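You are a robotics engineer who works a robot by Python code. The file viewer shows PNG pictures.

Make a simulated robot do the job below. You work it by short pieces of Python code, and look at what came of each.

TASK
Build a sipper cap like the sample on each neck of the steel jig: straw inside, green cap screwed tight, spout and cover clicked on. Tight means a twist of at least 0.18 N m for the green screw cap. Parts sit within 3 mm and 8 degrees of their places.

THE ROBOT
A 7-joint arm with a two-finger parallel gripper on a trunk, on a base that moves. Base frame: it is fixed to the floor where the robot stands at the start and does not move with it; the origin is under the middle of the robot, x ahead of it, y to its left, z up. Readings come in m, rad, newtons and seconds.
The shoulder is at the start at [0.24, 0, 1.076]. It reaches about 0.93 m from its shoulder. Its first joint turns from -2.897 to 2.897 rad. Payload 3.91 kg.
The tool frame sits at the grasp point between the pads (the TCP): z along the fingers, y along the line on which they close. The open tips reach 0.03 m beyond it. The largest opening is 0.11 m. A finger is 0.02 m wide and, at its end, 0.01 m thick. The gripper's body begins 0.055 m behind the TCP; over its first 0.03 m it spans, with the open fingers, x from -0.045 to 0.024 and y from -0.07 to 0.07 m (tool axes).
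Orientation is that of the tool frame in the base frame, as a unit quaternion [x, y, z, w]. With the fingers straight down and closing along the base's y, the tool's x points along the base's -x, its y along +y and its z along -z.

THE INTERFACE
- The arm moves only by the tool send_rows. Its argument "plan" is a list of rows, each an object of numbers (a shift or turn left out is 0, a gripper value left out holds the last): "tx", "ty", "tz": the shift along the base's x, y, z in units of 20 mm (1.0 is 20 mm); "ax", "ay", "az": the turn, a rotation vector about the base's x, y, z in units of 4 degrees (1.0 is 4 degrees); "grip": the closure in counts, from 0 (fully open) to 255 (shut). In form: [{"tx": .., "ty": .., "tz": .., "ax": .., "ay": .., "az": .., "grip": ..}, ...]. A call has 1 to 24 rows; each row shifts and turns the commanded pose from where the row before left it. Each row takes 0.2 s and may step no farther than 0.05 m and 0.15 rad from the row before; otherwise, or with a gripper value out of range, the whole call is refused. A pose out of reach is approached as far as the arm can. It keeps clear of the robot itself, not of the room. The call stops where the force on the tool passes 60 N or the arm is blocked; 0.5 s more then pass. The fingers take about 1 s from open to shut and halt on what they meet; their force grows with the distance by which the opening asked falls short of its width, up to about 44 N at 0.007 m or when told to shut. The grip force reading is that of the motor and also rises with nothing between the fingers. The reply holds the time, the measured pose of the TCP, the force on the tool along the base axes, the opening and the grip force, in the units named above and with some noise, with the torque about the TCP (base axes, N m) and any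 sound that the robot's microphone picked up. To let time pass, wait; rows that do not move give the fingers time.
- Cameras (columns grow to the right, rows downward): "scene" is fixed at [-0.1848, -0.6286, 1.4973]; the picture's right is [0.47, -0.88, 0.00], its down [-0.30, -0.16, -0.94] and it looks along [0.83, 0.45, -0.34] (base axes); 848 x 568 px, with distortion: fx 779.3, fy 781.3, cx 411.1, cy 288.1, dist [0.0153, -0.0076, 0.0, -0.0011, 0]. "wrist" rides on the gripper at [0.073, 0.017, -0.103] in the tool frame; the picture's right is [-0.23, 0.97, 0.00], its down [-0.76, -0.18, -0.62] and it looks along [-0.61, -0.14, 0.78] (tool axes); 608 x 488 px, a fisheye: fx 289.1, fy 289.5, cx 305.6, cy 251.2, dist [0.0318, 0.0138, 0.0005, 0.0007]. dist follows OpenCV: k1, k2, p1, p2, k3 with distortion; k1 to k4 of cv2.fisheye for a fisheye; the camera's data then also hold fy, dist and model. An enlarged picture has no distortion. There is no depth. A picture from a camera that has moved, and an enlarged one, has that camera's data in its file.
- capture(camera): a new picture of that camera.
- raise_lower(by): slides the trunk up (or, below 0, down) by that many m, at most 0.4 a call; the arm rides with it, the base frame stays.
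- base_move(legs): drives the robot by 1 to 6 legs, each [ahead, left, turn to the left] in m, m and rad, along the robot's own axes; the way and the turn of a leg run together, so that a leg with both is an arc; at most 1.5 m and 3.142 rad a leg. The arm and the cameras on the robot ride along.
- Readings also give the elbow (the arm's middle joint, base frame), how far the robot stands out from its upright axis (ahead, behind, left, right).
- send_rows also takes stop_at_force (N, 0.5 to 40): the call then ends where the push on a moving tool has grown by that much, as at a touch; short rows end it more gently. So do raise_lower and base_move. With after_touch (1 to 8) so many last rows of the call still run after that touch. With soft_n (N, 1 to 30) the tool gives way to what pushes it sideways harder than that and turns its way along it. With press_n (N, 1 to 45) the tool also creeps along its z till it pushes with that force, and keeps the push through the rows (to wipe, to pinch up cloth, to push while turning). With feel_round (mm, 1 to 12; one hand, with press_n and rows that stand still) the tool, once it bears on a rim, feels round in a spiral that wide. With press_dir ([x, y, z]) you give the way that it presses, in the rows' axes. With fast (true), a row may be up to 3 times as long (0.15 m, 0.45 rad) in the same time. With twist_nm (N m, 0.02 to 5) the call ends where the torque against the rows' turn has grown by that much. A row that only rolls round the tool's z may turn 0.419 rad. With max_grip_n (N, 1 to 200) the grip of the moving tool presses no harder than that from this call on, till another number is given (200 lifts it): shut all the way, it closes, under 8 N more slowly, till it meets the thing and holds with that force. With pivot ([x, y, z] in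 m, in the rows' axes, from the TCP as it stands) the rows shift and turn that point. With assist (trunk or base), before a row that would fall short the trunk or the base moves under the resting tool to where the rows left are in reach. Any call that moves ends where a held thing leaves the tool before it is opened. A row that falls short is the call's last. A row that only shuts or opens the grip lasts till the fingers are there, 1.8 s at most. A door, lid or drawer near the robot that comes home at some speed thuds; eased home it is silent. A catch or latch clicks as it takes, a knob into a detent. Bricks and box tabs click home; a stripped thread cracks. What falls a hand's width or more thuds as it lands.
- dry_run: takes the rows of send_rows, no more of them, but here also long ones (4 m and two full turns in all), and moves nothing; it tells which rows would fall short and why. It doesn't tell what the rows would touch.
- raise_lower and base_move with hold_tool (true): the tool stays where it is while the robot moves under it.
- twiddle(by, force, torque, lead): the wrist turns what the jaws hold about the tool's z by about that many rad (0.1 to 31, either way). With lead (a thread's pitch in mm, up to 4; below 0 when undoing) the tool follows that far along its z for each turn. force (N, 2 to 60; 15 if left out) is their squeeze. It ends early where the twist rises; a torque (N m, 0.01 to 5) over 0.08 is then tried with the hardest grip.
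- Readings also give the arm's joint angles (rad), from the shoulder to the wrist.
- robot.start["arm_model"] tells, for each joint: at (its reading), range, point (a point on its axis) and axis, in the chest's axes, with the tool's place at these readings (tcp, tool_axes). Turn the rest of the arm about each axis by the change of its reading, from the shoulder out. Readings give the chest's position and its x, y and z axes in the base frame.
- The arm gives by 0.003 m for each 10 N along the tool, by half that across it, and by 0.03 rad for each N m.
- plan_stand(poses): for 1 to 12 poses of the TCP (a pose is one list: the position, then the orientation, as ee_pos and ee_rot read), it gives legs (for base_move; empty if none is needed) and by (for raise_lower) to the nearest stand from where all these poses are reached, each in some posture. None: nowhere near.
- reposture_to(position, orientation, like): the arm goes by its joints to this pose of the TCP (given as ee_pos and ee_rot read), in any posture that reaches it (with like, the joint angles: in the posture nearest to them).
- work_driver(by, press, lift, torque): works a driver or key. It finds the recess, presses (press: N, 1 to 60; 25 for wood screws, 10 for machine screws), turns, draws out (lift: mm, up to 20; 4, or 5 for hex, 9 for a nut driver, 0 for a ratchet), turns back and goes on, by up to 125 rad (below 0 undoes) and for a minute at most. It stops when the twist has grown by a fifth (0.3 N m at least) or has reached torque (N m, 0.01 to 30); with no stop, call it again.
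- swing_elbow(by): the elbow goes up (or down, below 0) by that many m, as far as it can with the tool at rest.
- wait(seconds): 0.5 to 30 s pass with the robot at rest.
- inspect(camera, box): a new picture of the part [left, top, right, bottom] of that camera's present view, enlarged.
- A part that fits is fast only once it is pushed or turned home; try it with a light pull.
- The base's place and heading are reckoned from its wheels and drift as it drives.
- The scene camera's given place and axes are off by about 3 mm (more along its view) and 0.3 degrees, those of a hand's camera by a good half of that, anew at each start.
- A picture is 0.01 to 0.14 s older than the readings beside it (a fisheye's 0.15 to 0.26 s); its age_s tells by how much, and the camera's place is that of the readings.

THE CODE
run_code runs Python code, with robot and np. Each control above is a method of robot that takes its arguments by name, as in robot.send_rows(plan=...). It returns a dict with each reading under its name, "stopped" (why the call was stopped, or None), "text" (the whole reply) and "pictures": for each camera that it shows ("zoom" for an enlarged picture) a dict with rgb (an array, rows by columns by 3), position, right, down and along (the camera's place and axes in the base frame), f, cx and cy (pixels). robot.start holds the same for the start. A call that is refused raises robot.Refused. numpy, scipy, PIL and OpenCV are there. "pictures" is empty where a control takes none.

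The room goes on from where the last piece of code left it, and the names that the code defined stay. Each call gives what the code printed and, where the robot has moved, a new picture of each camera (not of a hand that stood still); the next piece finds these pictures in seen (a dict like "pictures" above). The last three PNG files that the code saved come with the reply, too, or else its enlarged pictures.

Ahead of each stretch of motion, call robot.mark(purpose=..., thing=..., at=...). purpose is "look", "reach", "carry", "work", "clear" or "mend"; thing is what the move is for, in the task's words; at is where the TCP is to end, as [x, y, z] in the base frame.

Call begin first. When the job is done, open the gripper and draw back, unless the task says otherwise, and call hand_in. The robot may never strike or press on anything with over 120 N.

Request:
begin()

```text
The code runs in /workdir/runs/start0.
t: 0.0
ee_pos: [0.5146, -0.1344, 1.064]
ee_rot: [0.001, 1.0, 0.0, -0.001]
wrist_force: [-0.3, -1.1, -0.3]
ft_torque: [-0.01, 0.0, 0.0]
gripper_width: 0.1104
grip_force: 0.0
joint angles: [1.606, 1.705, -1.011, 2.29, -1.082, 1.885, -2.339]
elbow: [0.2572, -0.356, 1.1459]
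trunk travel left (down, up): [-0.591, 0.091]
robot x, y, heading: [-0.0005, 0.0018, 0.001]
stands out: [0.566, 0.34, 0.34, 0.427]
chest position: [0.14, -0.0005, 1.0764]
chest axes: [[1.0, 0.0, 0.0], [0.0, 1.0, 0.0], [0.0, 0.0, 1.0]]
at 0 s; pictures: scene, wrist
```

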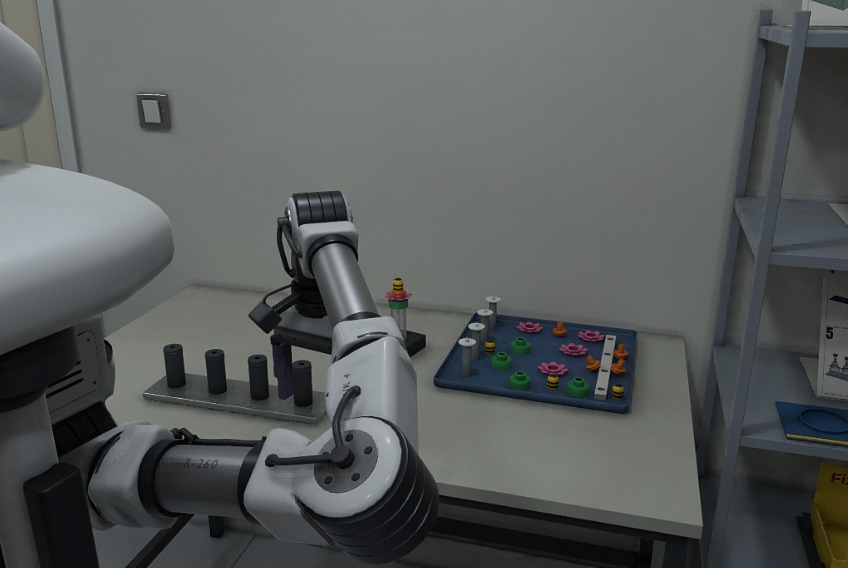

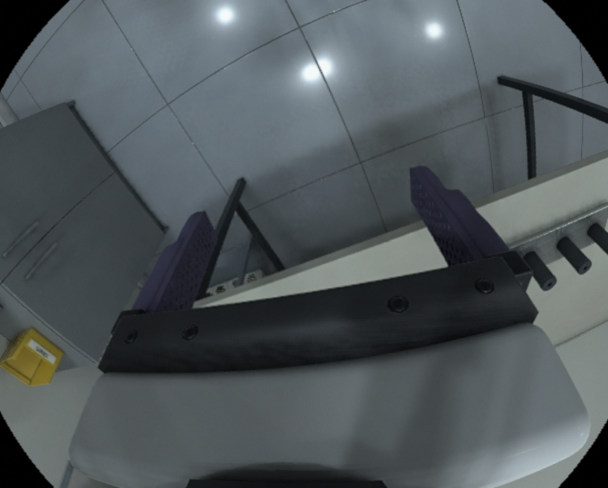

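```python
print(robot.start.keys())
for k,v in robot.start.items():
    if k not in ('pictures',): print(k, v)
for k,v in robot.start['pictures'].items():
    print(k,{a:b for a,b in v.items() if a!='rgb'})
from PIL import Image
Z={}
for name,box in [('tray',[425,280,650,430]),('sample',[350,260,450,370]),('jig',[130,320,350,440])]:
    r=robot.inspect(camera='scene',box=box)
    Z[name]=r['pictures']['zoom']
    print(r['text'], Z[name]['rgb'].shape, {a:b for a,b in Z[name].items() if a!='rgb'})
```

```text
dict_keys(['stopped', 'text', 't', 'ee_pos', 'ee_rot', 'wrist_force', 'ft_torque', 'gripper_width', 'grip_force', 'joint angles', 'elbow', 'trunk travel left (down, up)', 'robot x, y, heading', 'stands out', 'chest position', 'chest axes', 'pictures', 'arm_model'])
stopped None
text t: 0.0
ee_pos: [0.5146, -0.1344, 1.064]
ee_rot: [0.001, 1.0, 0.0, -0.001]
wrist_force: [-0.3, -1.1, -0.3]
ft_torque: [-0.01, 0.0, 0.0]
gripper_width: 0.1104
grip_force: 0.0
joint angles: [1.606, 1.705, -1.011, 2.29, -1.082, 1.885, -2.339]
elbow: [0.2572, -0.356, 1.1459]
trunk travel left (down, up): [-0.591, 0.091]
robot x, y, heading: [-0.0005, 0.0018, 0.001]
stands out: [0.566, 0.34, 0.34, 0.427]
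chest position: [0.14, -0.0005, 1.0764]
chest axes: [[1.0, 0.0, 0.0], [0.0, 1.0, 0.0], [0.0, 0.0, 1.0]]
t 0.0
ee_pos [0.5146, -0.1344, 1.064]
ee_rot [0.001, 1.0, 0.0, -0.001]
wrist_force [-0.3, -1.1, -0.3]
ft_torque [-0.01, 0.0, 0.0]
gripper_width 0.1104
grip_force 0.0
joint angles [1.606, 1.705, -1.011, 2.29, -1.082, 1.885, -2.339]
elbow [0.2572, -0.356, 1.1459]
trunk travel left (down, up) [-0.591, 0.091]
robot x, y, heading [-0.0005, 0.0018, 0.001]
stands out [0.566, 0.34, 0.34, 0.427]
chest position [0.14, -0.0005, 1.0764]
chest axes [[1.0, 0.0, 0.0], [0.0, 1.0, 0.0], [0.0, 0.0, 1.0]]
arm_model {'at': [1.6064, 1.70449, -1.01072, 2.2897, -1.08141, 1.88408, -2.33926], 'range': [[-2.86234, 2.86234], [-1.15192, 2.16421], [-2.56563, 2.56563], [0.03491, 2.56563], [-2.86234, 2.86234], [-2.00713, 2.00713], [-3.00197, 3.00197]], 'point': [[0.1, 0.0, 0.1], [0.1, 0.0, 0.0], [0.0962, -0.107, 0.0144], [0.1173, -0.3551, 0.0665], [0.2123, -0.3018, 0.1178], [0.3745, -0.1347, 0.1933], [0.3745, -0.1346, 0.1233]], 'axis': [[0.0, 0.0, -1.0], [-0.9994, 0.0356, 0.0], [-0.0353, -0.9905, 0.1333], [-0.5268, 0.1318, 0.8397], [0.6623, 0.6828, 0.3084], [-0.7179, 0.6962, 0.0003], [0.0, 0.0003, -1.0]], 'slides': [False, False, False, False, False, False, False], 'tcp': [0.3745, -0.1346, -0.0117], 'tool_axes': [[-1.0, 0.0017, 0.0], [0.0017, 1.0, 0.0003], [0.0, 0.0003, -1.0]]}
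scene {'position': array([-0.1848, -0.6286,  1.4973]), 'right': array([ 0.4746, -0.8802,  0.    ]), 'down': array([-0.2994, -0.1614, -0.9404]), 'along': array([ 0.8277,  0.4463, -0.3402]), 'f': 779.3, 'cx': 411.1, 'cy': 288.1, 'fy': 781.3, 'dist': array([ 0.0153, -0.0076,  0.    , -0.0011,  0.    ]), 'model': 'radial', 'age_s': 0.04}
wrist {'position': array([ 0.4414, -0.1163,  1.1678]), 'right': array([ 0.2289,  0.9735, -0.0022]), 'down': array([ 0.7622, -0.1778,  0.6224]), 'along': array([ 0.6055, -0.1442, -0.7826]), 'f': 289.1, 'cx': 305.6, 'cy': 251.2, 'fy': 289.5, 'dist': array([0.0318, 0.0138, 0.0005, 0.0007]), 'model': 'fisheye', 'age_s': 0.236}
3.77 times; it has an f, cx and cy of its own (572, 848, 3) {'position': array([-0.1848, -0.6286,  1.4973]), 'right': array([ 0.4746, -0.8802,  0.    ]), 'down': array([-0.2994, -0.1614, -0.9404]), 'along': array([ 0.8277,  0.4463, -0.3402]), 'f': 2938.6, 'cx': -52.6, 'cy': 34.4, 'age_s': 0.04}
5.21 times; it has an f, cx and cy of its own (572, 848, 3) {'position': array([-0.1848, -0.6286,  1.4973]), 'right': array([ 0.4746, -0.8802,  0.    ]), 'down': array([-0.2994, -0.1614, -0.9404]), 'along': array([ 0.8277,  0.4463, -0.3402]), 'f': 4061.4, 'cx': 481.6, 'cy': 145.9, 'age_s': 0.04}
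3.87 times; it has an f, cx and cy of its own (572, 848, 3) {'position': array([-0.1848, -0.6286,  1.4973]), 'right': array([ 0.4746, -0.8802,  0.    ]), 'down': array([-0.2994, -0.1614, -0.9404]), 'along': array([ 0.8277,  0.4463, -0.3402]), 'f': 3014.1, 'cx': 1083.8, 'cy': -68.4, 'age_s': 0.04}
at 0 s; pictures: 002_zoom.png, 003_zoom.png, 004_zoom.png
```

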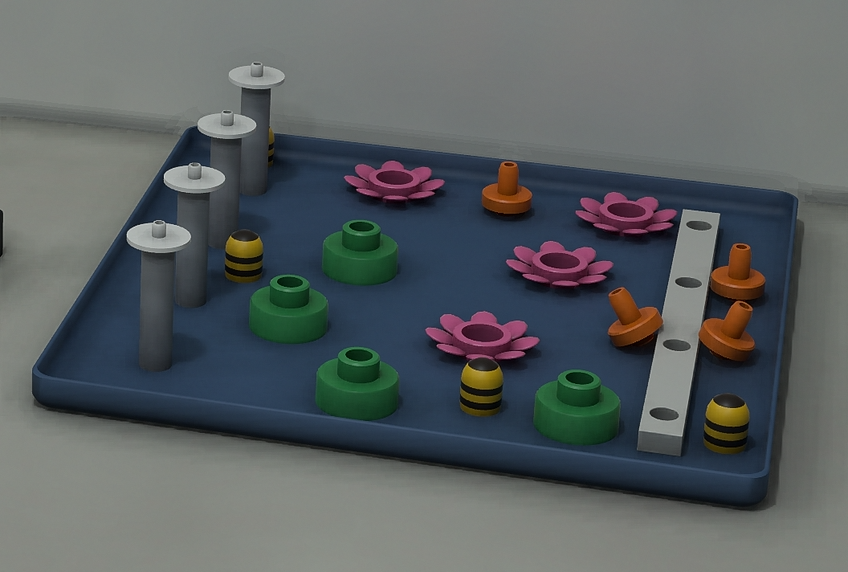

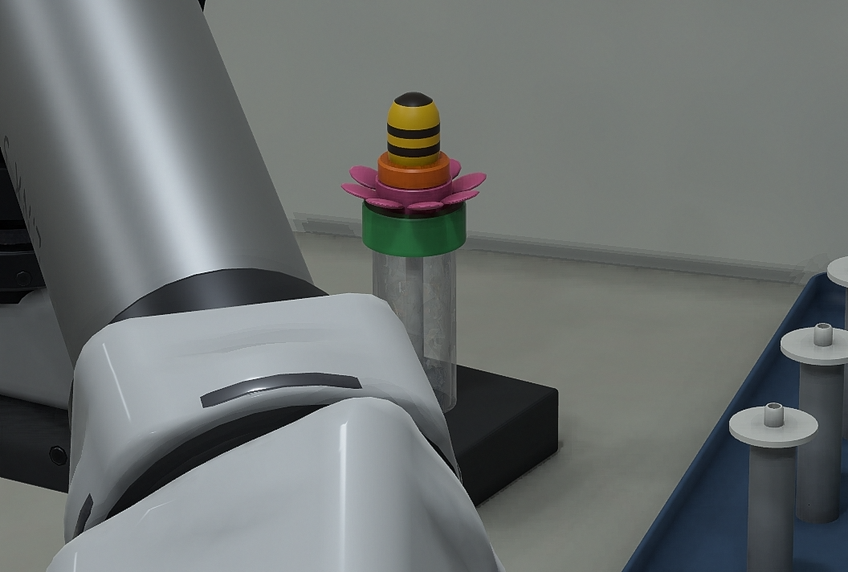

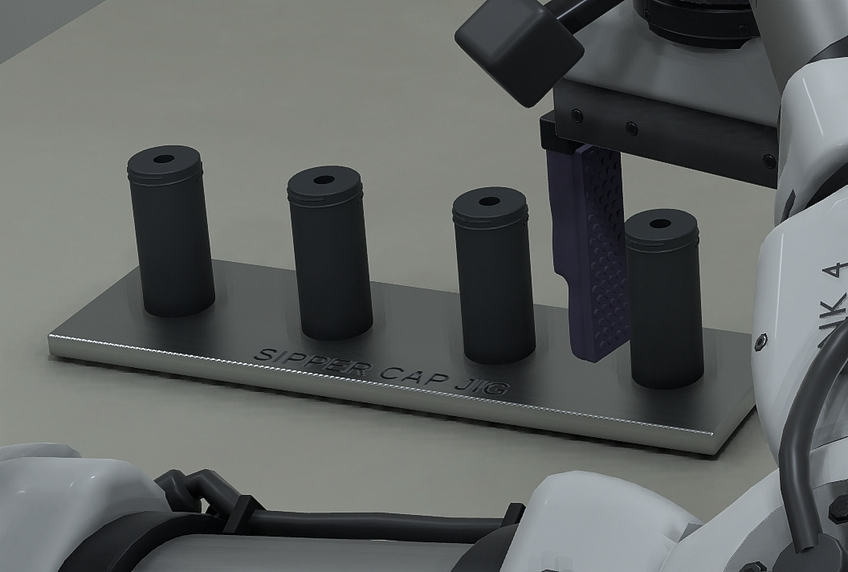

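```python
for name,box in [('tr1',[450,285,550,385]),('tr2',[560,330,640,410]),('tr3',[500,310,600,400])]:
    r=robot.inspect(camera='scene',box=box)
    Z[name]=r['pictures']['zoom']
    print(r['text'], Z[name]['rgb'].shape, {a:b for a,b in Z[name].items() if a in('f','cx','cy')})
```

```text
5.74 times; it has an f, cx and cy of its own (572, 848, 3) {'f': 4469.9, 'cx': -86.3, 'cy': 17.5}
7.17 times; it has an f, cx and cy of its own (572, 848, 3) {'f': 5583.9, 'cx': -929.5, 'cy': -299.3}
6.37 times; it has an f, cx and cy of its own (572, 848, 3) {'f': 4965.1, 'cx': -461.2, 'cy': -139.5}
at 0 s; pictures: 005_zoom.png, 006_zoom.png, 007_zoom.png
```

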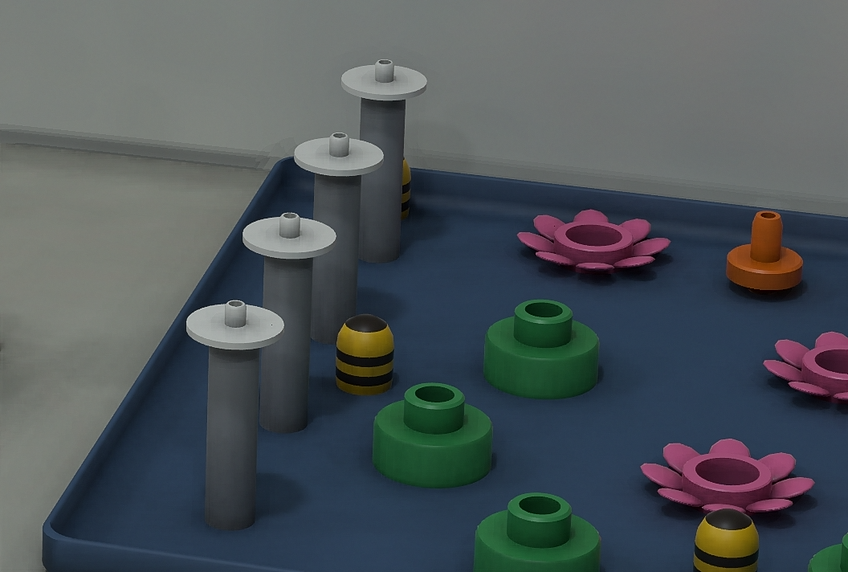

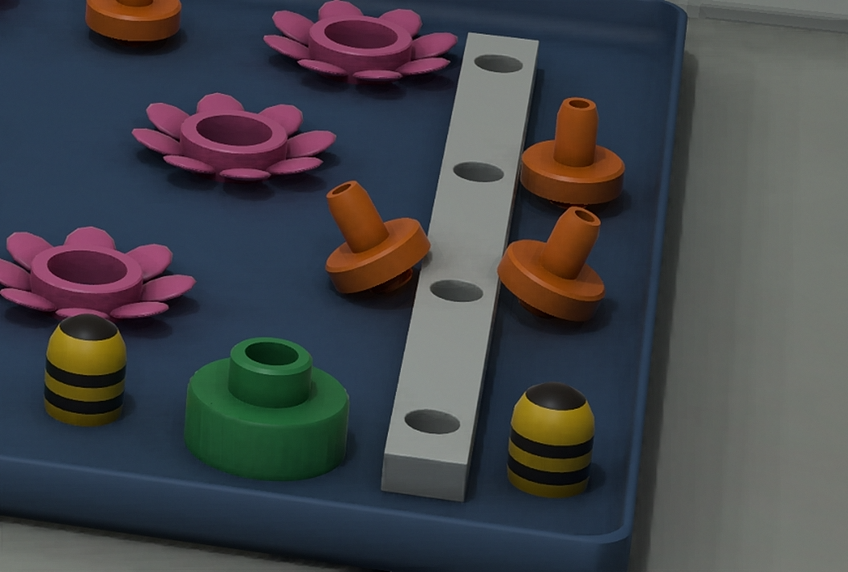

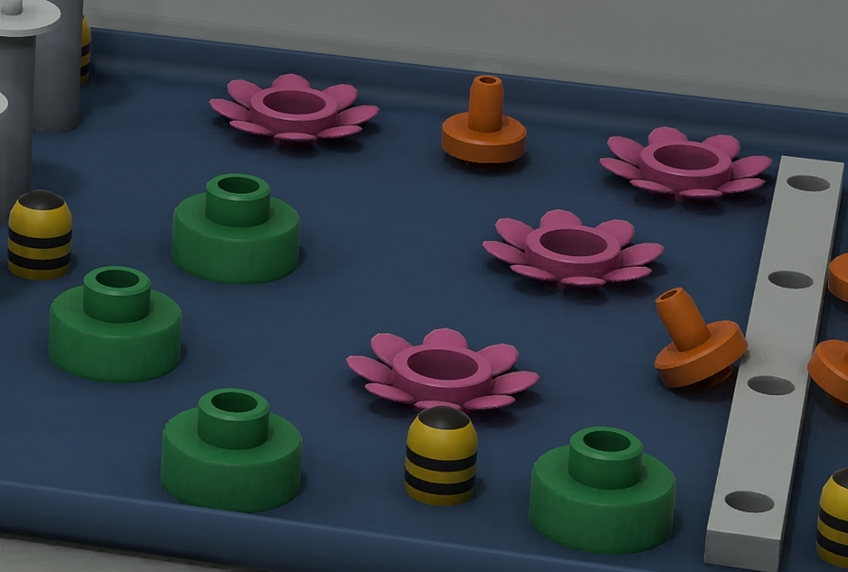

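```python
import cv2
from scipy.spatial.transform import Rotation as Rot
def ray(p,u,v):
    f=p['f']; fy=p.get('fy',f); m=p.get('model',None)
    K=np.array([[f,0,p['cx']],[0,fy,p['cy']],[0,0,1.]])
    if m=='fisheye':
        x=(u-p['cx'])/f; y=(v-p['cy'])/fy; td=np.hypot(x,y); k=p['dist']; t=td
        for _ in range(20):
            g=t*(1+k[0]*t**2+k[1]*t**4+k[2]*t**6+k[3]*t**8)-td
            dg=1+3*k[0]*t**2+5*k[1]*t**4+7*k[2]*t**6+9*k[3]*t**8
            t-=g/dg
        s=np.sin(t)/max(td,1e-12)
        d=np.array([x*s,y*s,np.cos(t)])
    elif m=='radial':
        q=cv2.undistortPoints(np.array([[[u,v]]],float),K,np.array(p['dist'],float))[0,0]
        d=np.array([q[0],q[1],1])
    else:
        d=np.array([(u-p['cx'])/f,(v-p['cy'])/fy,1])
    w=d[0]*np.array(p['right'])+d[1]*np.array(p['down'])+d[2]*np.array(p['along'])
    return np.array(p['position'],float), w/np.linalg.norm(w)
def proj(p,X):
    X=np.atleast_2d(np.array(X,float))-p['position']
    c=np.stack([X@p['right'],X@p['down'],X@p['along']],1)
    f=p['f']; fy=p.get('fy',f); m=p.get('model',None)
    if m=='fisheye':
        r=np.hypot(c[:,0],c[:,1]); t=np.arctan2(r,c[:,2]); k=p['dist']
        td=t*(1+k[0]*t**2+k[1]*t**4+k[2]*t**6+k[3]*t**8)
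        x=c[:,0]/r*td; y=c[:,1]/r*td
    else:
        x=c[:,0]/c[:,2]; y=c[:,1]/c[:,2]
        if m=='radial':
            k1,k2,p1,p2,k3=p['dist']; r2=x*x+y*y; g=1+k1*r2+k2*r2**2+k3*r2**3
            x,y=x*g+2*p1*x*y+p2*(r2+2*x*x), y*g+p1*(r2+2*y*y)+2*p2*x*y
    return np.stack([f*x+p['cx'],fy*y+p['cy']],1)
def onz(p,u,v,z):
    o,d=ray(p,u,v); return o+d*(z-o[2])/d[2]
def tri(*obs):
    A=np.zeros((3,3)); b=np.zeros(3); rs=[]
    for p,u,v in obs:
        o,d=ray(p,u,v); M=np.eye(3)-np.outer(d,d); A+=M; b+=M@o; rs.append((o,M))
    X=np.linalg.solve(A,b)
    return X,[round(float(np.linalg.norm(M@(X-o)))*1000,2) for o,M in rs]
np.set_printoptions(precision=4,suppress=True,linewidth=160)
for name,box in [('w1',[500,195,608,305]),('w2',[185,250,285,310])]:
    r=robot.inspect(camera='wrist',box=box)
    Z[name]=r['pictures']['zoom']
    print(r['text'], Z[name]['rgb'].shape, {a:b for a,b in Z[name].items() if a!='rgb'})
```

```text
2.62 times; it has an f, cx and cy of its own (608, 608, 3) {'position': array([ 0.4414, -0.1163,  1.1678]), 'right': array([ 0.2289,  0.9735, -0.0022]), 'down': array([ 0.7622, -0.1778,  0.6224]), 'along': array([ 0.6055, -0.1442, -0.7826]), 'f': 757.3, 'cx': -589.6, 'cy': 308.7, 'age_s': 0.236}
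5.62 times; it has an f, cx and cy of its own (608, 608, 3) {'position': array([ 0.4414, -0.1163,  1.1678]), 'right': array([ 0.2289,  0.9735, -0.0022]), 'down': array([ 0.7622, -0.1778,  0.6224]), 'along': array([ 0.6055, -0.1442, -0.7826]), 'f': 1623.9, 'cx': 723.9, 'cy': 131.2, 'age_s': 0.236}
at 0 s; pictures: 008_zoom.png, 009_zoom.png
```

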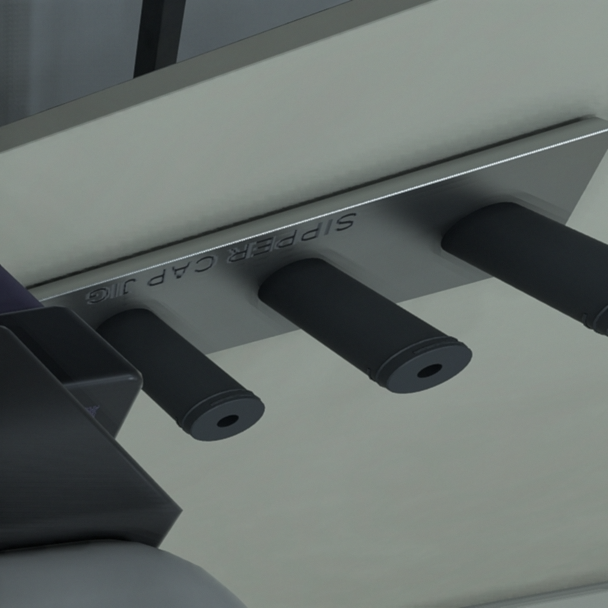

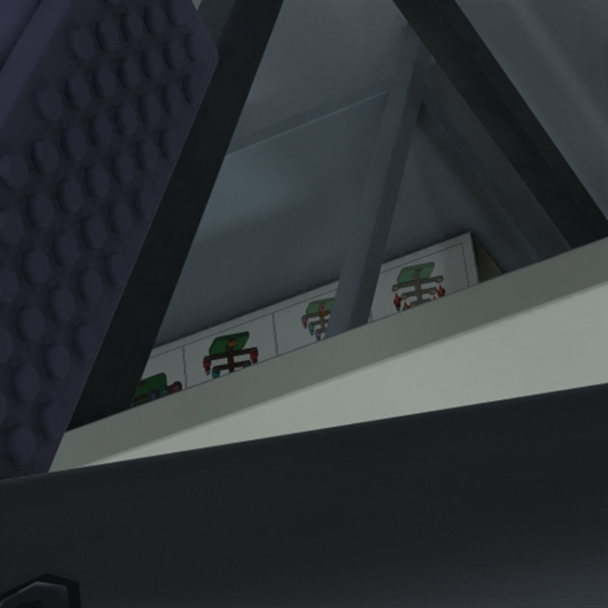

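```python
J=Z['jig'];W=Z['w1']
print(tri((J,324,179),(W,429.5,371)))
print(tri((J,490,201),(W,229,421)))
print(tri((J,50,336),(W,597,118)))
S=robot.start['pictures']['scene']
```

```text
(array([0.8316, 0.3446, 0.8754]), [1.39, 1.39])
(array([0.8342, 0.2427, 0.8862]), [0.41, 0.41])
(array([0.7481, 0.4532, 0.7971]), [4.88, 4.88])
at 0 s; pictures: none, as the robot has not moved
```

```python
T=Z['tray']
for zt in (0.76,0.79,0.82):
    print('zt',zt)
    for n,(u,v) in dict(tabFR=(701,527),tabBR=(685,336),tabBL=(193,284),tabF=(440,485)).items(): print(n,onz(S,u,v,zt))
    for n,(u,v) in dict(trFL=(35,400),trFR=(765,503),trBR=(797,215),trBL=(190,150)).items(): print(n,onz(T,u,v,zt))
    for n,(u,v) in dict(jFL=(50,358),jFR=(717,455)).items(): print(n,onz(J,u,v,zt))
    for n,(u,v) in dict(n1=(179,303),n2=(337,326),n3=(500,350),n4=(668,374)).items(): print(n,onz(J,u,v,zt+0.012))
```

```text
zt 0.76
tabFR [ 0.8882 -0.5461  0.76  ]
tabBR [ 1.6243 -0.3927  0.76  ]
tabBL [1.3474 0.8953 0.76  ]
tabF [ 0.7991 -0.152   0.76  ]
trFL [1.1127 0.0164 0.76  ]
trFR [ 1.187  -0.3644  0.76  ]
trBR [ 1.5687 -0.2916  0.76  ]
trBL [1.4867 0.0893 0.76  ]
jFL [0.7851 0.5015 0.76  ]
jFR [0.8665 0.1408 0.76  ]
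n1 [0.8463 0.4697 0.772 ]
n2 [0.8657 0.3785 0.772 ]
n3 [0.8848 0.2872 0.772 ]
n4 [0.9046 0.1965 0.772 ]
zt 0.79
tabFR [ 0.8446 -0.5495  0.79  ]
tabBR [ 1.5507 -0.4023  0.79  ]
tabBL [1.285  0.8333 0.79  ]
tabF [ 0.759  -0.1714  0.79  ]
trFL [ 1.0599 -0.0098  0.79  ]
trFR [ 1.1312 -0.3751  0.79  ]
trBR [ 1.4973 -0.3053  0.79  ]
trBL [1.4187 0.0601 0.79  ]
jFL [0.7457 0.4555 0.79  ]
jFR [0.8238 0.1094 0.79  ]
n1 [0.8036 0.4243 0.802 ]
n2 [0.8222 0.3369 0.802 ]
n3 [0.8406 0.2493 0.802 ]
n4 [0.8595 0.1624 0.802 ]
zt 0.82
tabFR [ 0.8009 -0.5528  0.82  ]
tabBR [ 1.4771 -0.4119  0.82  ]
tabBL [1.2227 0.7713 0.82  ]
tabF [ 0.719  -0.1908  0.82  ]
trFL [ 1.0071 -0.0361  0.82  ]
trFR [ 1.0754 -0.3859  0.82  ]
trBR [ 1.426 -0.319  0.82 ]
trBL [1.3506 0.0309 0.82  ]
jFL [0.7062 0.4095 0.82  ]
jFR [0.781  0.0781 0.82  ]
n1 [0.761  0.3789 0.832 ]
n2 [0.7788 0.2952 0.832 ]
n3 [0.7963 0.2114 0.832 ]
n4 [0.8145 0.1282 0.832 ]
at 0 s; pictures: none, as the robot has not moved
```

```python
zt=0.785; zf=zt+0.004
P0={}
for n,(u,v) in dict(st1=(156,364),st2=(191,301),st3=(225,242),st4=(254,190)).items(): P0[n]=onz(T,u,v,zf)
for n,(u,v) in dict(cap1=(357,402),cap2=(288,325),cap3=(359,268),cap4=(577,426)).items(): P0[n]=onz(T,u,v,zf)
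for n,(u,v) in dict(fl1=(482,335),fl2=(559,262),fl3=(626,211),fl4=(394,179)).items(): P0[n]=onz(T,u,v,zf+0.012)
for n,(u,v) in dict(sp1=(506,196),sp2=(738,281),sp3=(635,322),sp4=(729,335)).items(): P0[n]=onz(T,u,v,zf+0.013)
for n,(u,v) in dict(bee1=(481,406),bee2=(243,274),bee3=(725,444),bee4=(258,158)).items(): P0[n]=onz(T,u,v,zf)
for n,(u,v) in dict(n1=(179,303),n2=(337,326),n3=(500,350),n4=(668,374)).items(): P0[n]=onz(J,u,v,zt+0.012)
e1=onz(S,701,527,zt); e2=onz(S,440,485,zt)
ty=(e2-e1); ty/=np.linalg.norm(ty); tx=np.array([ty[1],-ty[0],0])
print(tx,ty,np.degrees(np.arctan2(tx[1],tx[0])))
for n,p in P0.items(): print(n,p, round((p-e1)@tx,3), round((p-e1)@ty,3))
print(onz(Z['sample'],413,400,zt+0.03))
def qdown(yaw):
    # yaw 0 = start orientation (camera toward the robot)
    return (Rot.from_euler('z',yaw)*Rot.from_quat([0,1,0,0])).as_quat()
poses=[list(P0[n][:2])+[z]+list(qdown(0.2)) for n,z in [('n1',0.93),('n4',0.91),('bee4',0.83),('sp1',0.83),('fl3',0.82),('sp2',0.83),('bee3',0.83),('st4',0.97),('st1',0.9),('n4',1.0)]]
r=robot.plan_stand(poses=poses); print(r['text'])
```

```text
[0.9753 0.2207 0.    ] [-0.2207  0.9753  0.    ] 12.749394632667656
st1 [ 1.1308 -0.0474  0.789 ] 0.383 0.428
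st2 [ 1.2132 -0.0315  0.789 ] 0.467 0.425
st3 [ 1.2982 -0.0159  0.789 ] 0.553 0.421
st4 [ 1.3796 -0.0004  0.789 ] 0.636 0.419
cap1 [ 1.1401 -0.1592  0.789 ] 0.367 0.316
cap2 [ 1.2101 -0.0918  0.789 ] 0.45 0.367
cap3 [ 1.3009 -0.0991  0.789 ] 0.537 0.34
cap4 [ 1.1686 -0.2692  0.789 ] 0.371 0.203
fl1 [ 1.2247 -0.1983  0.801 ] 0.441 0.26
fl2 [ 1.338  -0.2061  0.801 ] 0.55 0.227
fl3 [ 1.4287 -0.2191  0.801 ] 0.635 0.194
fl4 [ 1.4099 -0.0798  0.801 ] 0.648 0.334
sp1 [ 1.4145 -0.1494  0.802 ] 0.637 0.265
sp2 [ 1.3585 -0.3035  0.802 ] 0.548 0.128
sp3 [ 1.2781 -0.2674  0.802 ] 0.478 0.18
sp4 [ 1.2863 -0.3168  0.802 ] 0.475 0.13
bee1 [ 1.1667 -0.2181  0.789 ] 0.38 0.253
bee2 [ 1.2612 -0.0431  0.789 ] 0.511 0.403
bee3 [ 1.1852 -0.3417  0.789 ] 0.371 0.129
bee4 [1.4291 0.0176 0.789 ] 0.688 0.425
n1 [0.8107 0.4319 0.797 ] 0.176 0.966
n2 [0.8294 0.3438 0.797 ] 0.175 0.876
n3 [0.848  0.2556 0.797 ] 0.174 0.786
n4 [0.867  0.1681 0.797 ] 0.173 0.696
[1.1847 0.1427 0.815 ]
legs: [[0.6, -0.15, 0.0]]
by: 0.0
at 0 s; pictures: scene, wrist
```

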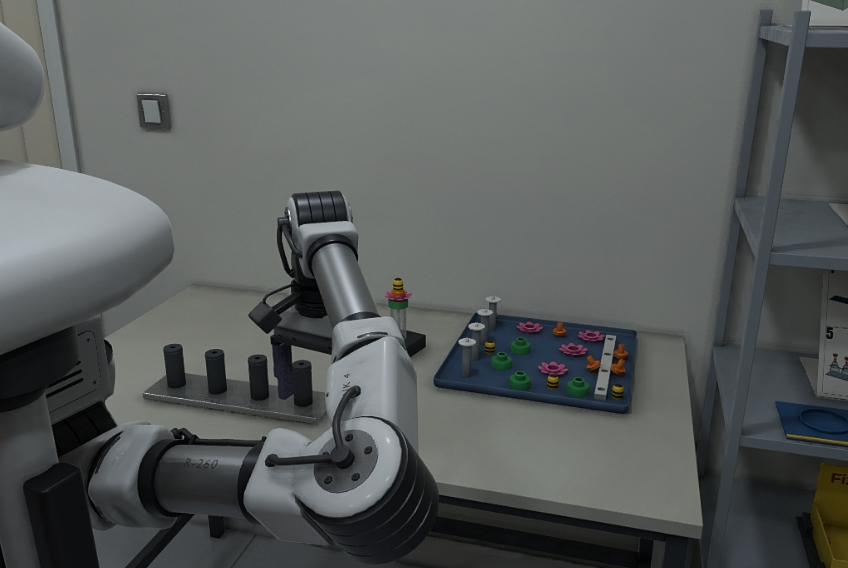

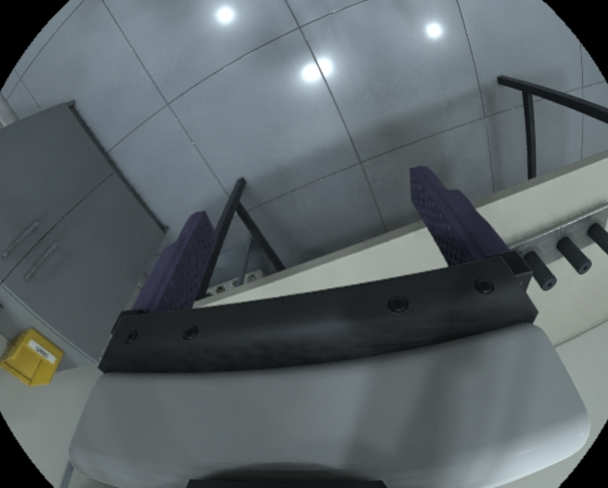

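```python
for name,box in [('under',[90,440,480,568]),('body',[0,280,200,568]),('under2',[420,450,760,568])]:
    r=robot.inspect(camera='scene',box=box)
    Z[name]=r['pictures']['zoom']
```

```text
at 0 s; pictures: 012_zoom.png, 013_zoom.png, 014_zoom.png
```

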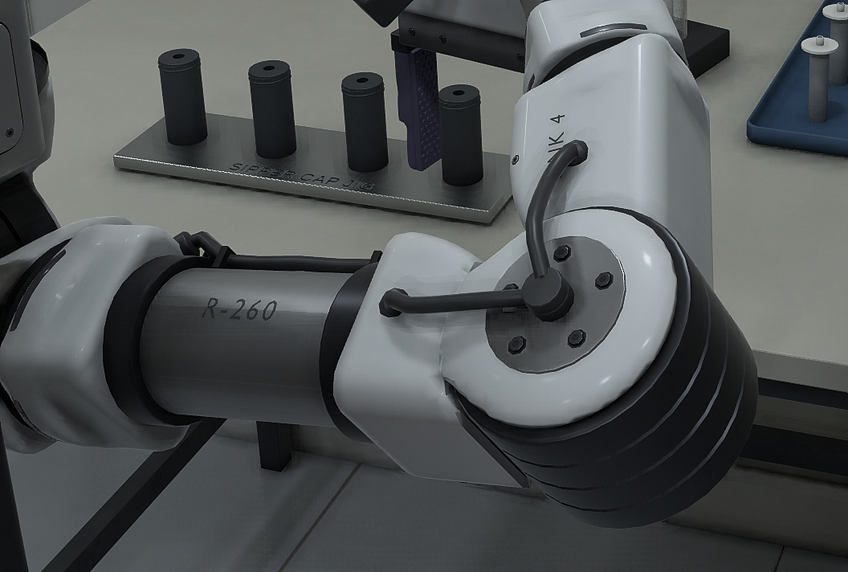

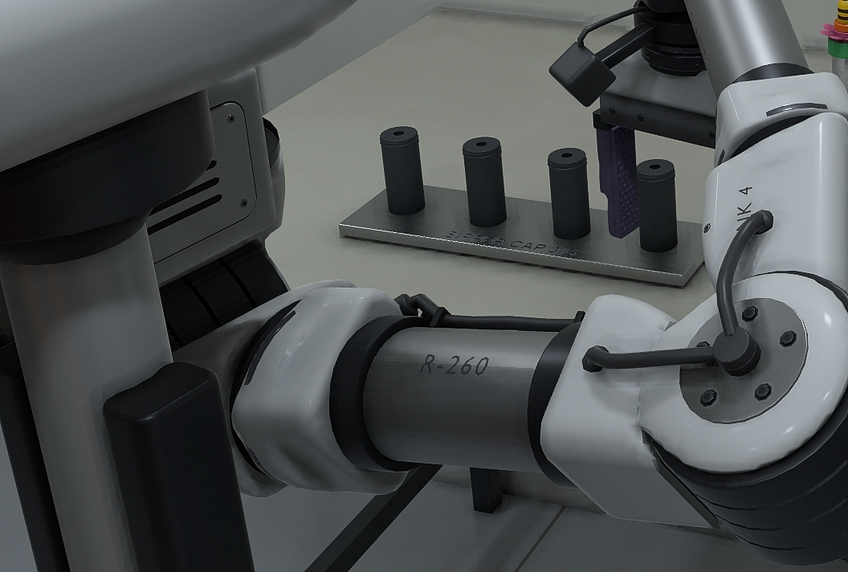

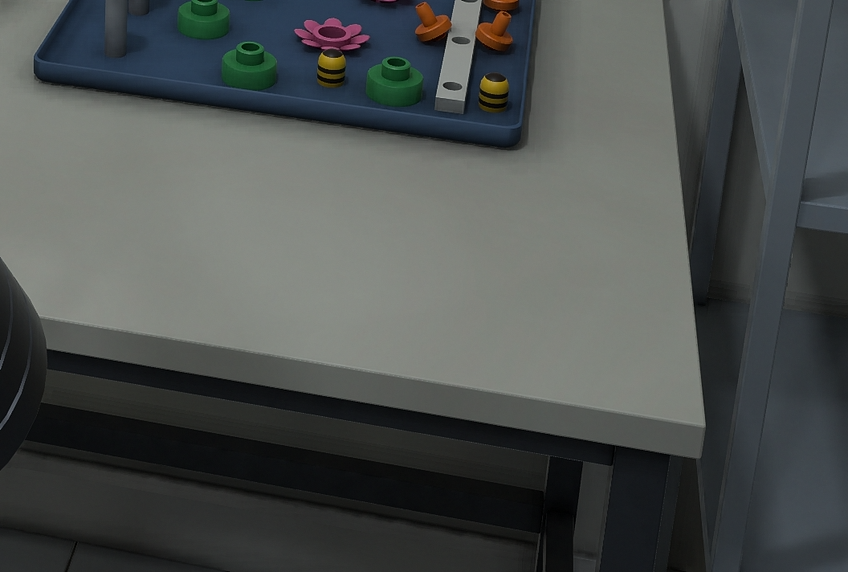

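```python
def ab(p): return np.array([(p-e1)@tx,(p-e1)@ty,p[2]])
U=Z['under']
for uv in [(290,452),(360,464),(470,490),(680,525),(783,548),(275,470)]: print(uv,ab(onz(U,*uv,0)))
Wr=robot.start['pictures']['wrist']
for uv in [(243,180),(284,267),(501,79),(607,112),(165,232),(72,102)]: print('w',uv,ab(onz(Wr,*uv,0.0)),ab(onz(Wr,*uv,0.03)))
for uv in [(685,336),(193,284),(560,320),(440,308)]: print('back',uv,ab(onz(S,*uv,zt)))
B=Z['body']
for uv in [(0,270),(152,260),(110,410),(215,385),(280,180),(262,90)]:
    o,d=ray(B,*uv); 
    print(uv, o+d*(0-o[1])/d[1], 'perp dist from z axis', (o[0]*d[1]-o[1]*d[0])/np.hypot(d[0],d[1]))
for name,box in [('back',[600,300,720,380]),('floor',[190,500,330,568])]:
    r=robot.inspect(camera='scene',box=box)
    Z[name]=r['pictures']['zoom']
```

```text
(290, 452) [0.7311 1.2333 0.    ]
(360, 464) [0.7333 1.1272 0.    ]
(470, 490) [0.7229 0.9591 0.    ]
(680, 525) [0.7313 0.6658 0.    ]
(783, 548) [0.7245 0.5256 0.    ]
(275, 470) [0.6901 1.2341 0.    ]
w (243, 180) [0.045  0.0299 0.    ] [0.0361 0.0423 0.03  ]
w (284, 267) [ 0.576  -0.0497  0.    ] [ 0.5533 -0.0353  0.03  ]
w (501, 79) [0.0586 1.2435 0.    ] [0.0493 1.2247 0.03  ]
w (607, 112) [0.3828 1.9186 0.    ] [0.3651 1.8825 0.03  ]
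w (165, 232) [ 0.0891 -0.5073  0.    ] [ 0.079  -0.4811  0.03  ]
w (72, 102) [-0.7161 -0.4748  0.    ] [-0.7056 -0.4494  0.03  ]
back (685, 336) [ 0.7263 -0.0124  0.785 ]
back (193, 284) [0.7399 1.2603 0.785 ]
back (560, 320) [0.7469 0.2731 0.785 ]
back (440, 308) [0.7462 0.5708 0.785 ]
(0, 270) [0.1676 0.     1.1578] perp dist from z axis 0.14618366151845993
(152, 260) [0.2403 0.     1.1276] perp dist from z axis 0.19904016243470907
(110, 410) [0.2048 0.     1.0632] perp dist from z axis 0.17410532167930162
(215, 385) [0.2628 0.     1.0438] perp dist from z axis 0.214104389443226
(280, 180) [0.3206 0.     1.1364] perp dist from z axis 0.24985903029079634
(262, 90) [0.3175 0.     1.1889] perp dist from z axis 0.2480415992409471
at 0 s; pictures: 015_zoom.png, 016_zoom.png
```

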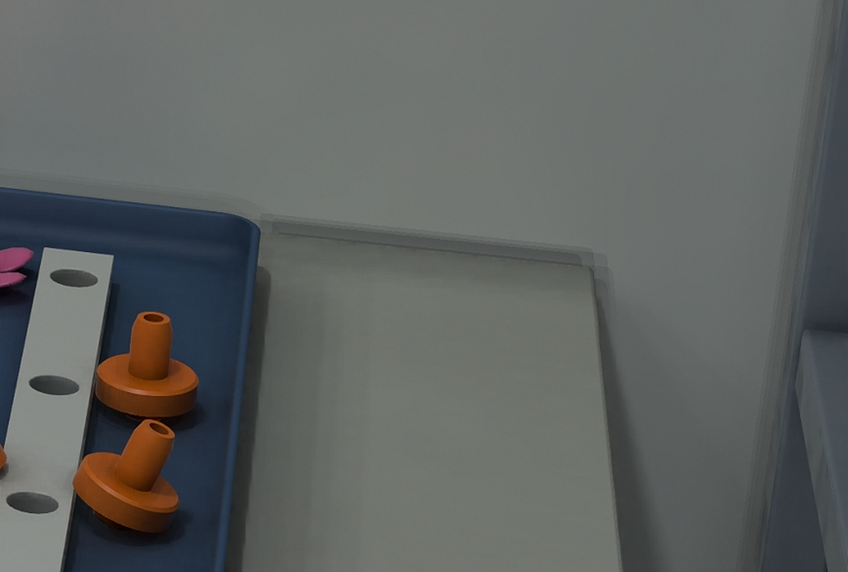

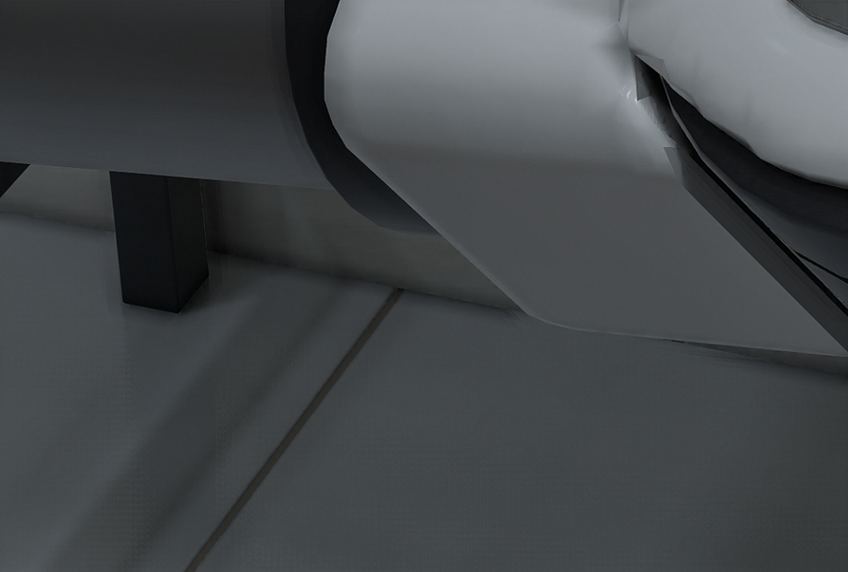

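```python
th=np.arctan2(tx[1],tx[0])
def xy(a,b): return (e1+a*tx+b*ty)[:2]
g=xy(-0.37,0.44); print(g,th)
c,s=np.cos(-th/2),np.sin(-th/2)
leg=[float(c*g[0]-s*g[1]),float(s*g[0]+c*g[1]),float(th)]
print(leg)
robot.mark(purpose='reach',thing='straw',at=[1.131,-0.047,0.90])
r=robot.base_move(legs=[leg]); print(r['text'])
```

```text
[ 0.3939 -0.2014] 0.2225189139761436
[0.36906707897182317, -0.2438948045235763, 0.2225189139761436]
t: 2.9
ee_pos: [0.9297, -0.2243, 1.0633]
ee_rot: [-0.101, 0.995, 0.0, -0.001]
wrist_force: [-0.2, 0.5, 0.4]
ft_torque: [-0.01, -0.02, -0.01]
gripper_width: 0.1104
grip_force: 0.0
joint angles: [1.606, 1.705, -1.011, 2.29, -1.082, 1.883, -2.339]
elbow: [0.7213, -0.4935, 1.1429]
trunk travel left (down, up): [-0.591, 0.091]
robot x, y, heading: [0.3996, -0.2004, 0.203]
stands out: [0.566, 0.34, 0.34, 0.427]
chest position: [0.5358, -0.1673, 1.0757]
chest axes: [[0.9791, 0.2035, -0.0004], [-0.2035, 0.9791, 0.0002], [0.0005, -0.0001, 1.0]]
at 3 s; pictures: scene, wrist
```

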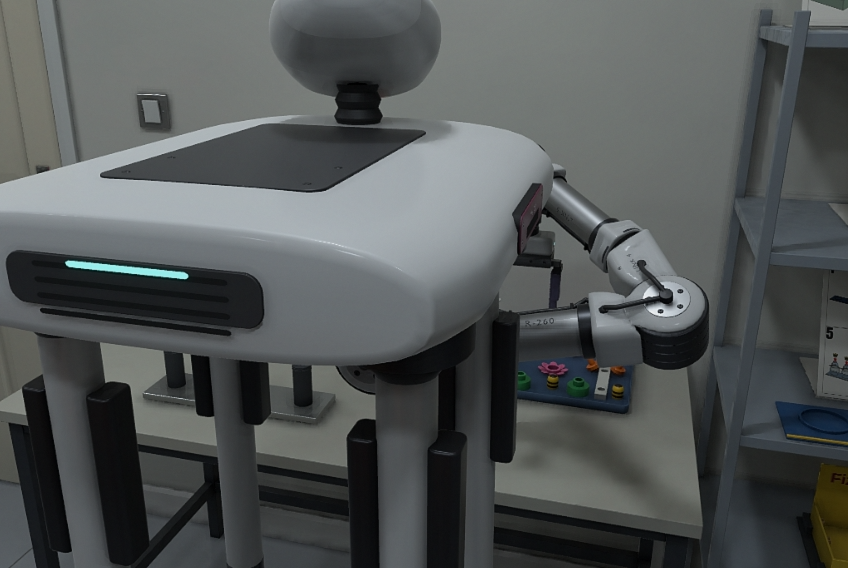

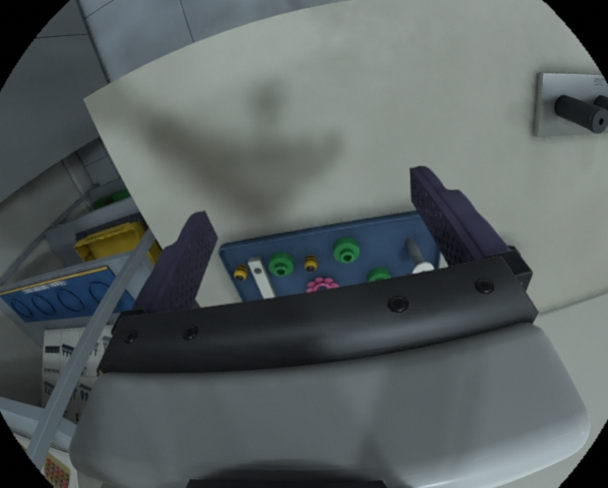

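```python
S1=seen['scene']; W1=seen['wrist']
def inrobot(o,d,pose):
    x,y,h=pose; Rz=Rot.from_euler('z',-h).as_matrix()
    return Rz@(o-np.array([x,y,0])),Rz@d
def post(uv0,uv1):
    o0,d0=inrobot(*ray(S,*uv0),(0,0,0)); o1,d1=inrobot(*ray(S1,*uv1),(0.3996,-0.2004,0.203))
    t=np.linalg.solve(np.array([d0[:2],-d1[:2]]).T,(o1-o0)[:2])
    return o0+t[0]*d0,o1+t[1]*d1
print(post((23,374),(480,500))); print(post((55,540),(504,440)))
o1,d1=inrobot(*ray(S1,244,562),(0.3996,-0.2004,0.203))
for y in (0.1,0.13,0.16): print(o1+d1*(y-o1[1])/d1[1])
for uv in [(84,98),(200,40),(330,3)]: print('edge',onz(W1,*uv,zt),ab(onz(W1,*uv,zt)))
print(tri((T,357,358),(W1,346,252)))
for name,box in [('post',[190,440,530,568])]:
    Z[name]=robot.inspect(camera='scene',box=box)['pictures']['zoom']
Z['w3']=robot.inspect(camera='wrist',box=[215,195,445,310])['pictures']['zoom']
Z['w4']=robot.inspect(camera='wrist',box=[520,60,608,150])['pictures']['zoom']
```

```text
(array([ 0.123 , -0.1531,  1.2537]), array([ 0.123 , -0.1531,  0.9422]))
(array([ 0.1057, -0.1813,  1.1359]), array([ 0.1057, -0.1813,  1.0387]))
[0.0022 0.1    0.8878]
[0.0516 0.13   0.8422]
[0.101  0.16   0.7967]
edge [ 0.8667 -0.5464  0.785 ] [ 0.015  -0.0008  0.785 ]
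edge [ 0.8259 -0.3507  0.785 ] [0.0184 0.1991 0.785 ]
edge [ 0.7927 -0.191   0.785 ] [0.0212 0.3621 0.785 ]
(array([ 1.1381, -0.1618,  0.8166]), [3.09, 3.09])
at 3 s; pictures: 019_zoom.png, 020_zoom.png, 021_zoom.png
```

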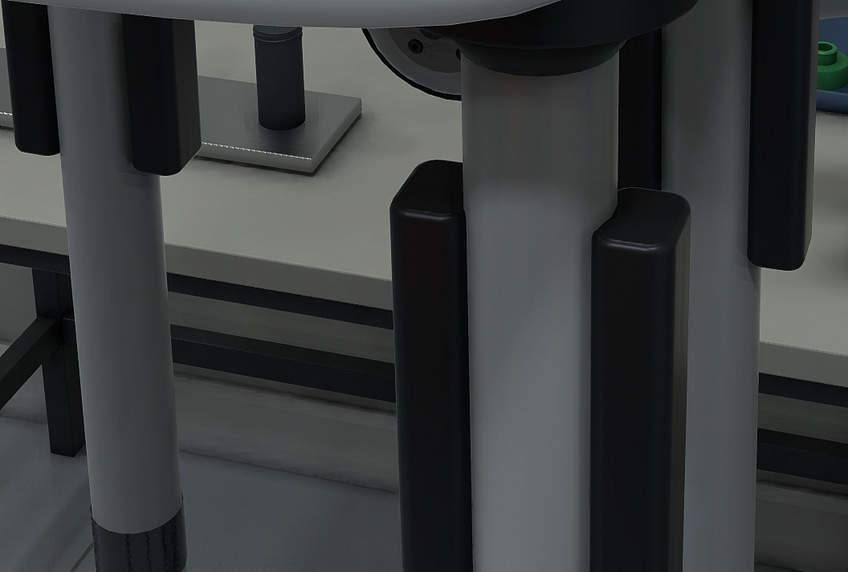

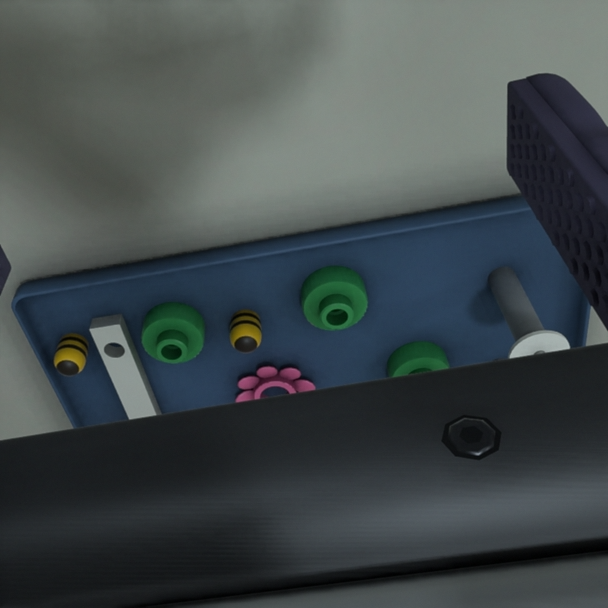

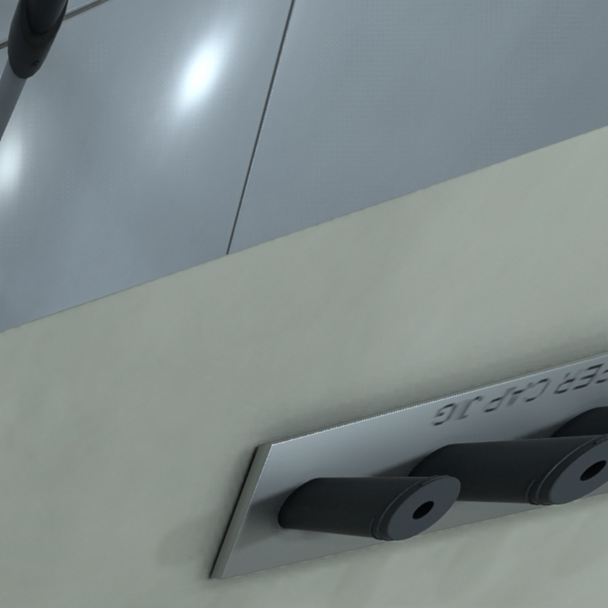

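```python
W3=Z['w3'];W4=Z['w4']
print('corner',tri((S,701,527),(W1,84,98)))
print('cap1',tri((T,357,357),(W3,337,317)))
print('cap4',tri((T,579,379),(W3,171,351)))
print('railhole',tri((T,664,413),(W3,115,350)))
print('bee1',tri((T,482,363),(W3,246,343)))
print('n4',tri((J,660,223),(W4,423,510)))
print('n3',tri((J,490,201),(W4,594,471)))
print('jigcorner',tri((J,714,436),(W4,271,444)))
AM=robot.start['arm_model']
def fk(q,chest_p=np.zeros(3),chest_R=np.eye(3)):
    Tm=np.eye(4); pts=[]; axs=[]
    for i in range(7):
        a=np.array(AM['axis'][i]);a=a/np.linalg.norm(a); p=np.array(AM['point'][i])
        pts.append(Tm[:3,:3]@p+Tm[:3,3]); axs.append(Tm[:3,:3]@a)
        Ri=Rot.from_rotvec(a*(q[i]-AM['at'][i])).as_matrix()
        Ti=np.eye(4);Ti[:3,:3]=Ri;Ti[:3,3]=p-Ri@p; Tm=Tm@Ti
    tcp=Tm[:3,:3]@np.array(AM['tcp'])+Tm[:3,3]; Rt=Tm[:3,:3]@np.array(AM['tool_axes']).T
    return chest_R@tcp+chest_p, chest_R@Rt, np.array([chest_R@p+chest_p for p in pts])
print(fk(r['joint angles'],np.array(r['chest position']),np.array(r['chest axes']).T))
```

```text
corner (array([ 0.8657, -0.5496,  0.7777]), [2.51, 2.51])
cap1 (array([ 1.1568, -0.1563,  0.8081]), [4.23, 4.23])
cap4 (array([ 1.1787, -0.2686,  0.8133]), [3.57, 3.57])
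railhole (array([ 1.1908, -0.3104,  0.7984]), [3.04, 3.04])
bee1 (array([ 1.1748, -0.2178,  0.8118]), [3.37, 3.37])
n4 (array([0.881 , 0.1785, 0.8694]), [0.23, 0.23])
n3 (array([0.8624, 0.2677, 0.8699]), [0.63, 0.63])
jigcorner (array([0.8407, 0.1227, 0.7876]), [0.53, 0.53])
(array([ 0.93  , -0.2226,  1.0638]), array([[-0.9794, -0.202 ,  0.0003],
       [-0.202 ,  0.9794,  0.0003],
       [-0.0004,  0.0002, -1.    ]]), array([[ 0.6338, -0.147 ,  1.1757],
       [ 0.6337, -0.1469,  1.0757],
       [ 0.6518, -0.2525,  1.0901],
       [ 0.7231, -0.491 ,  1.1423],
       [ 0.8052, -0.4194,  1.1935],
       [ 0.93  , -0.2227,  1.2688],
       [ 0.93  , -0.2226,  1.1988]]))
at 3 s; pictures: none, as the robot has not moved
```

```python
g=xy(-0.19,0.44); x0,y0,h0=r['robot x, y, heading']
dth=th-h0; d=g-np.array([x0,y0]); c,s=np.cos(-h0-dth/2),np.sin(-h0-dth/2)
leg=[float(c*d[0]-s*d[1]),float(s*d[0]+c*d[1]),float(dth)]
print(leg)
r=robot.base_move(legs=[leg]); print(r['text'])
```

```text
[0.17417243819432185, 0.0019811870649497354, 0.01951891397614358]
t: 4.7
ee_pos: [1.0999, -0.1743, 1.0641]
ee_rot: [-0.111, 0.994, 0.0, 0.0]
wrist_force: [0.6, -0.6, -0.2]
ft_torque: [0.01, 0.03, 0.0]
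gripper_width: 0.1104
grip_force: 0.0
joint angles: [1.606, 1.705, -1.011, 2.29, -1.082, 1.883, -2.339]
elbow: [0.8992, -0.448, 1.1415]
trunk travel left (down, up): [-0.591, 0.091]
robot x, y, heading: [0.5666, -0.1536, 0.221]
stands out: [0.566, 0.34, 0.34, 0.427]
chest position: [0.7045, -0.1261, 1.0762]
chest axes: [[0.975, 0.2223, -0.0003], [-0.2223, 0.975, 0.0], [0.0003, 0.0, 1.0]]
at 5 s; pictures: scene, wrist
```

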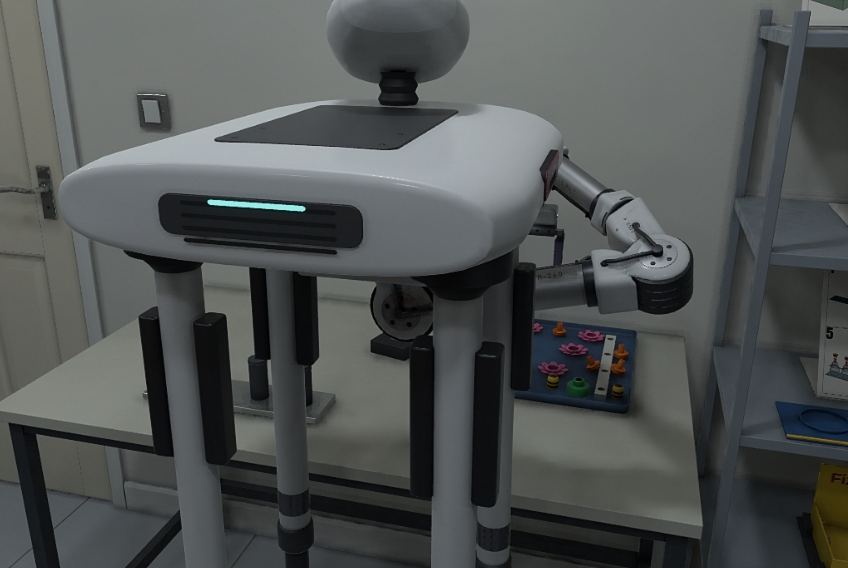

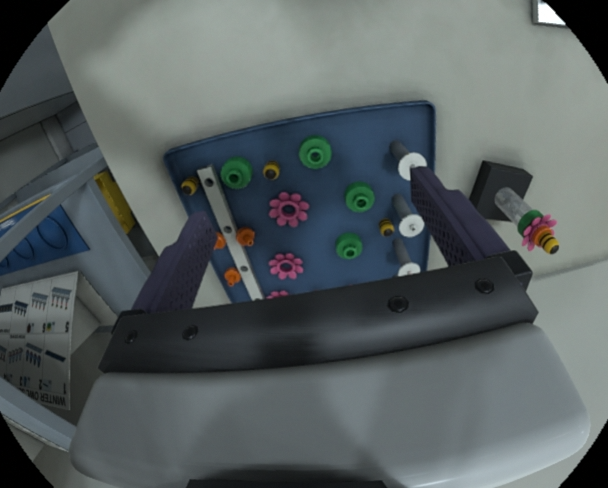

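```python
W2=seen['wrist']; S2=seen['scene']; R2=r
def zoom(name,box,cam='wrist'):
    Z[name]=robot.inspect(camera=cam,box=[int(round(b)) for b in box])['pictures']['zoom']; return Z[name]
zoom('a1',[165,150,315,300]); zoom('a2',[295,130,445,280]); zoom('a3',[465,155,570,260])
print(Z['a1']['position'])
```

```text
[ 1.0244 -0.1734  1.1693]
at 5 s; pictures: 024_zoom.png, 025_zoom.png, 026_zoom.png
```

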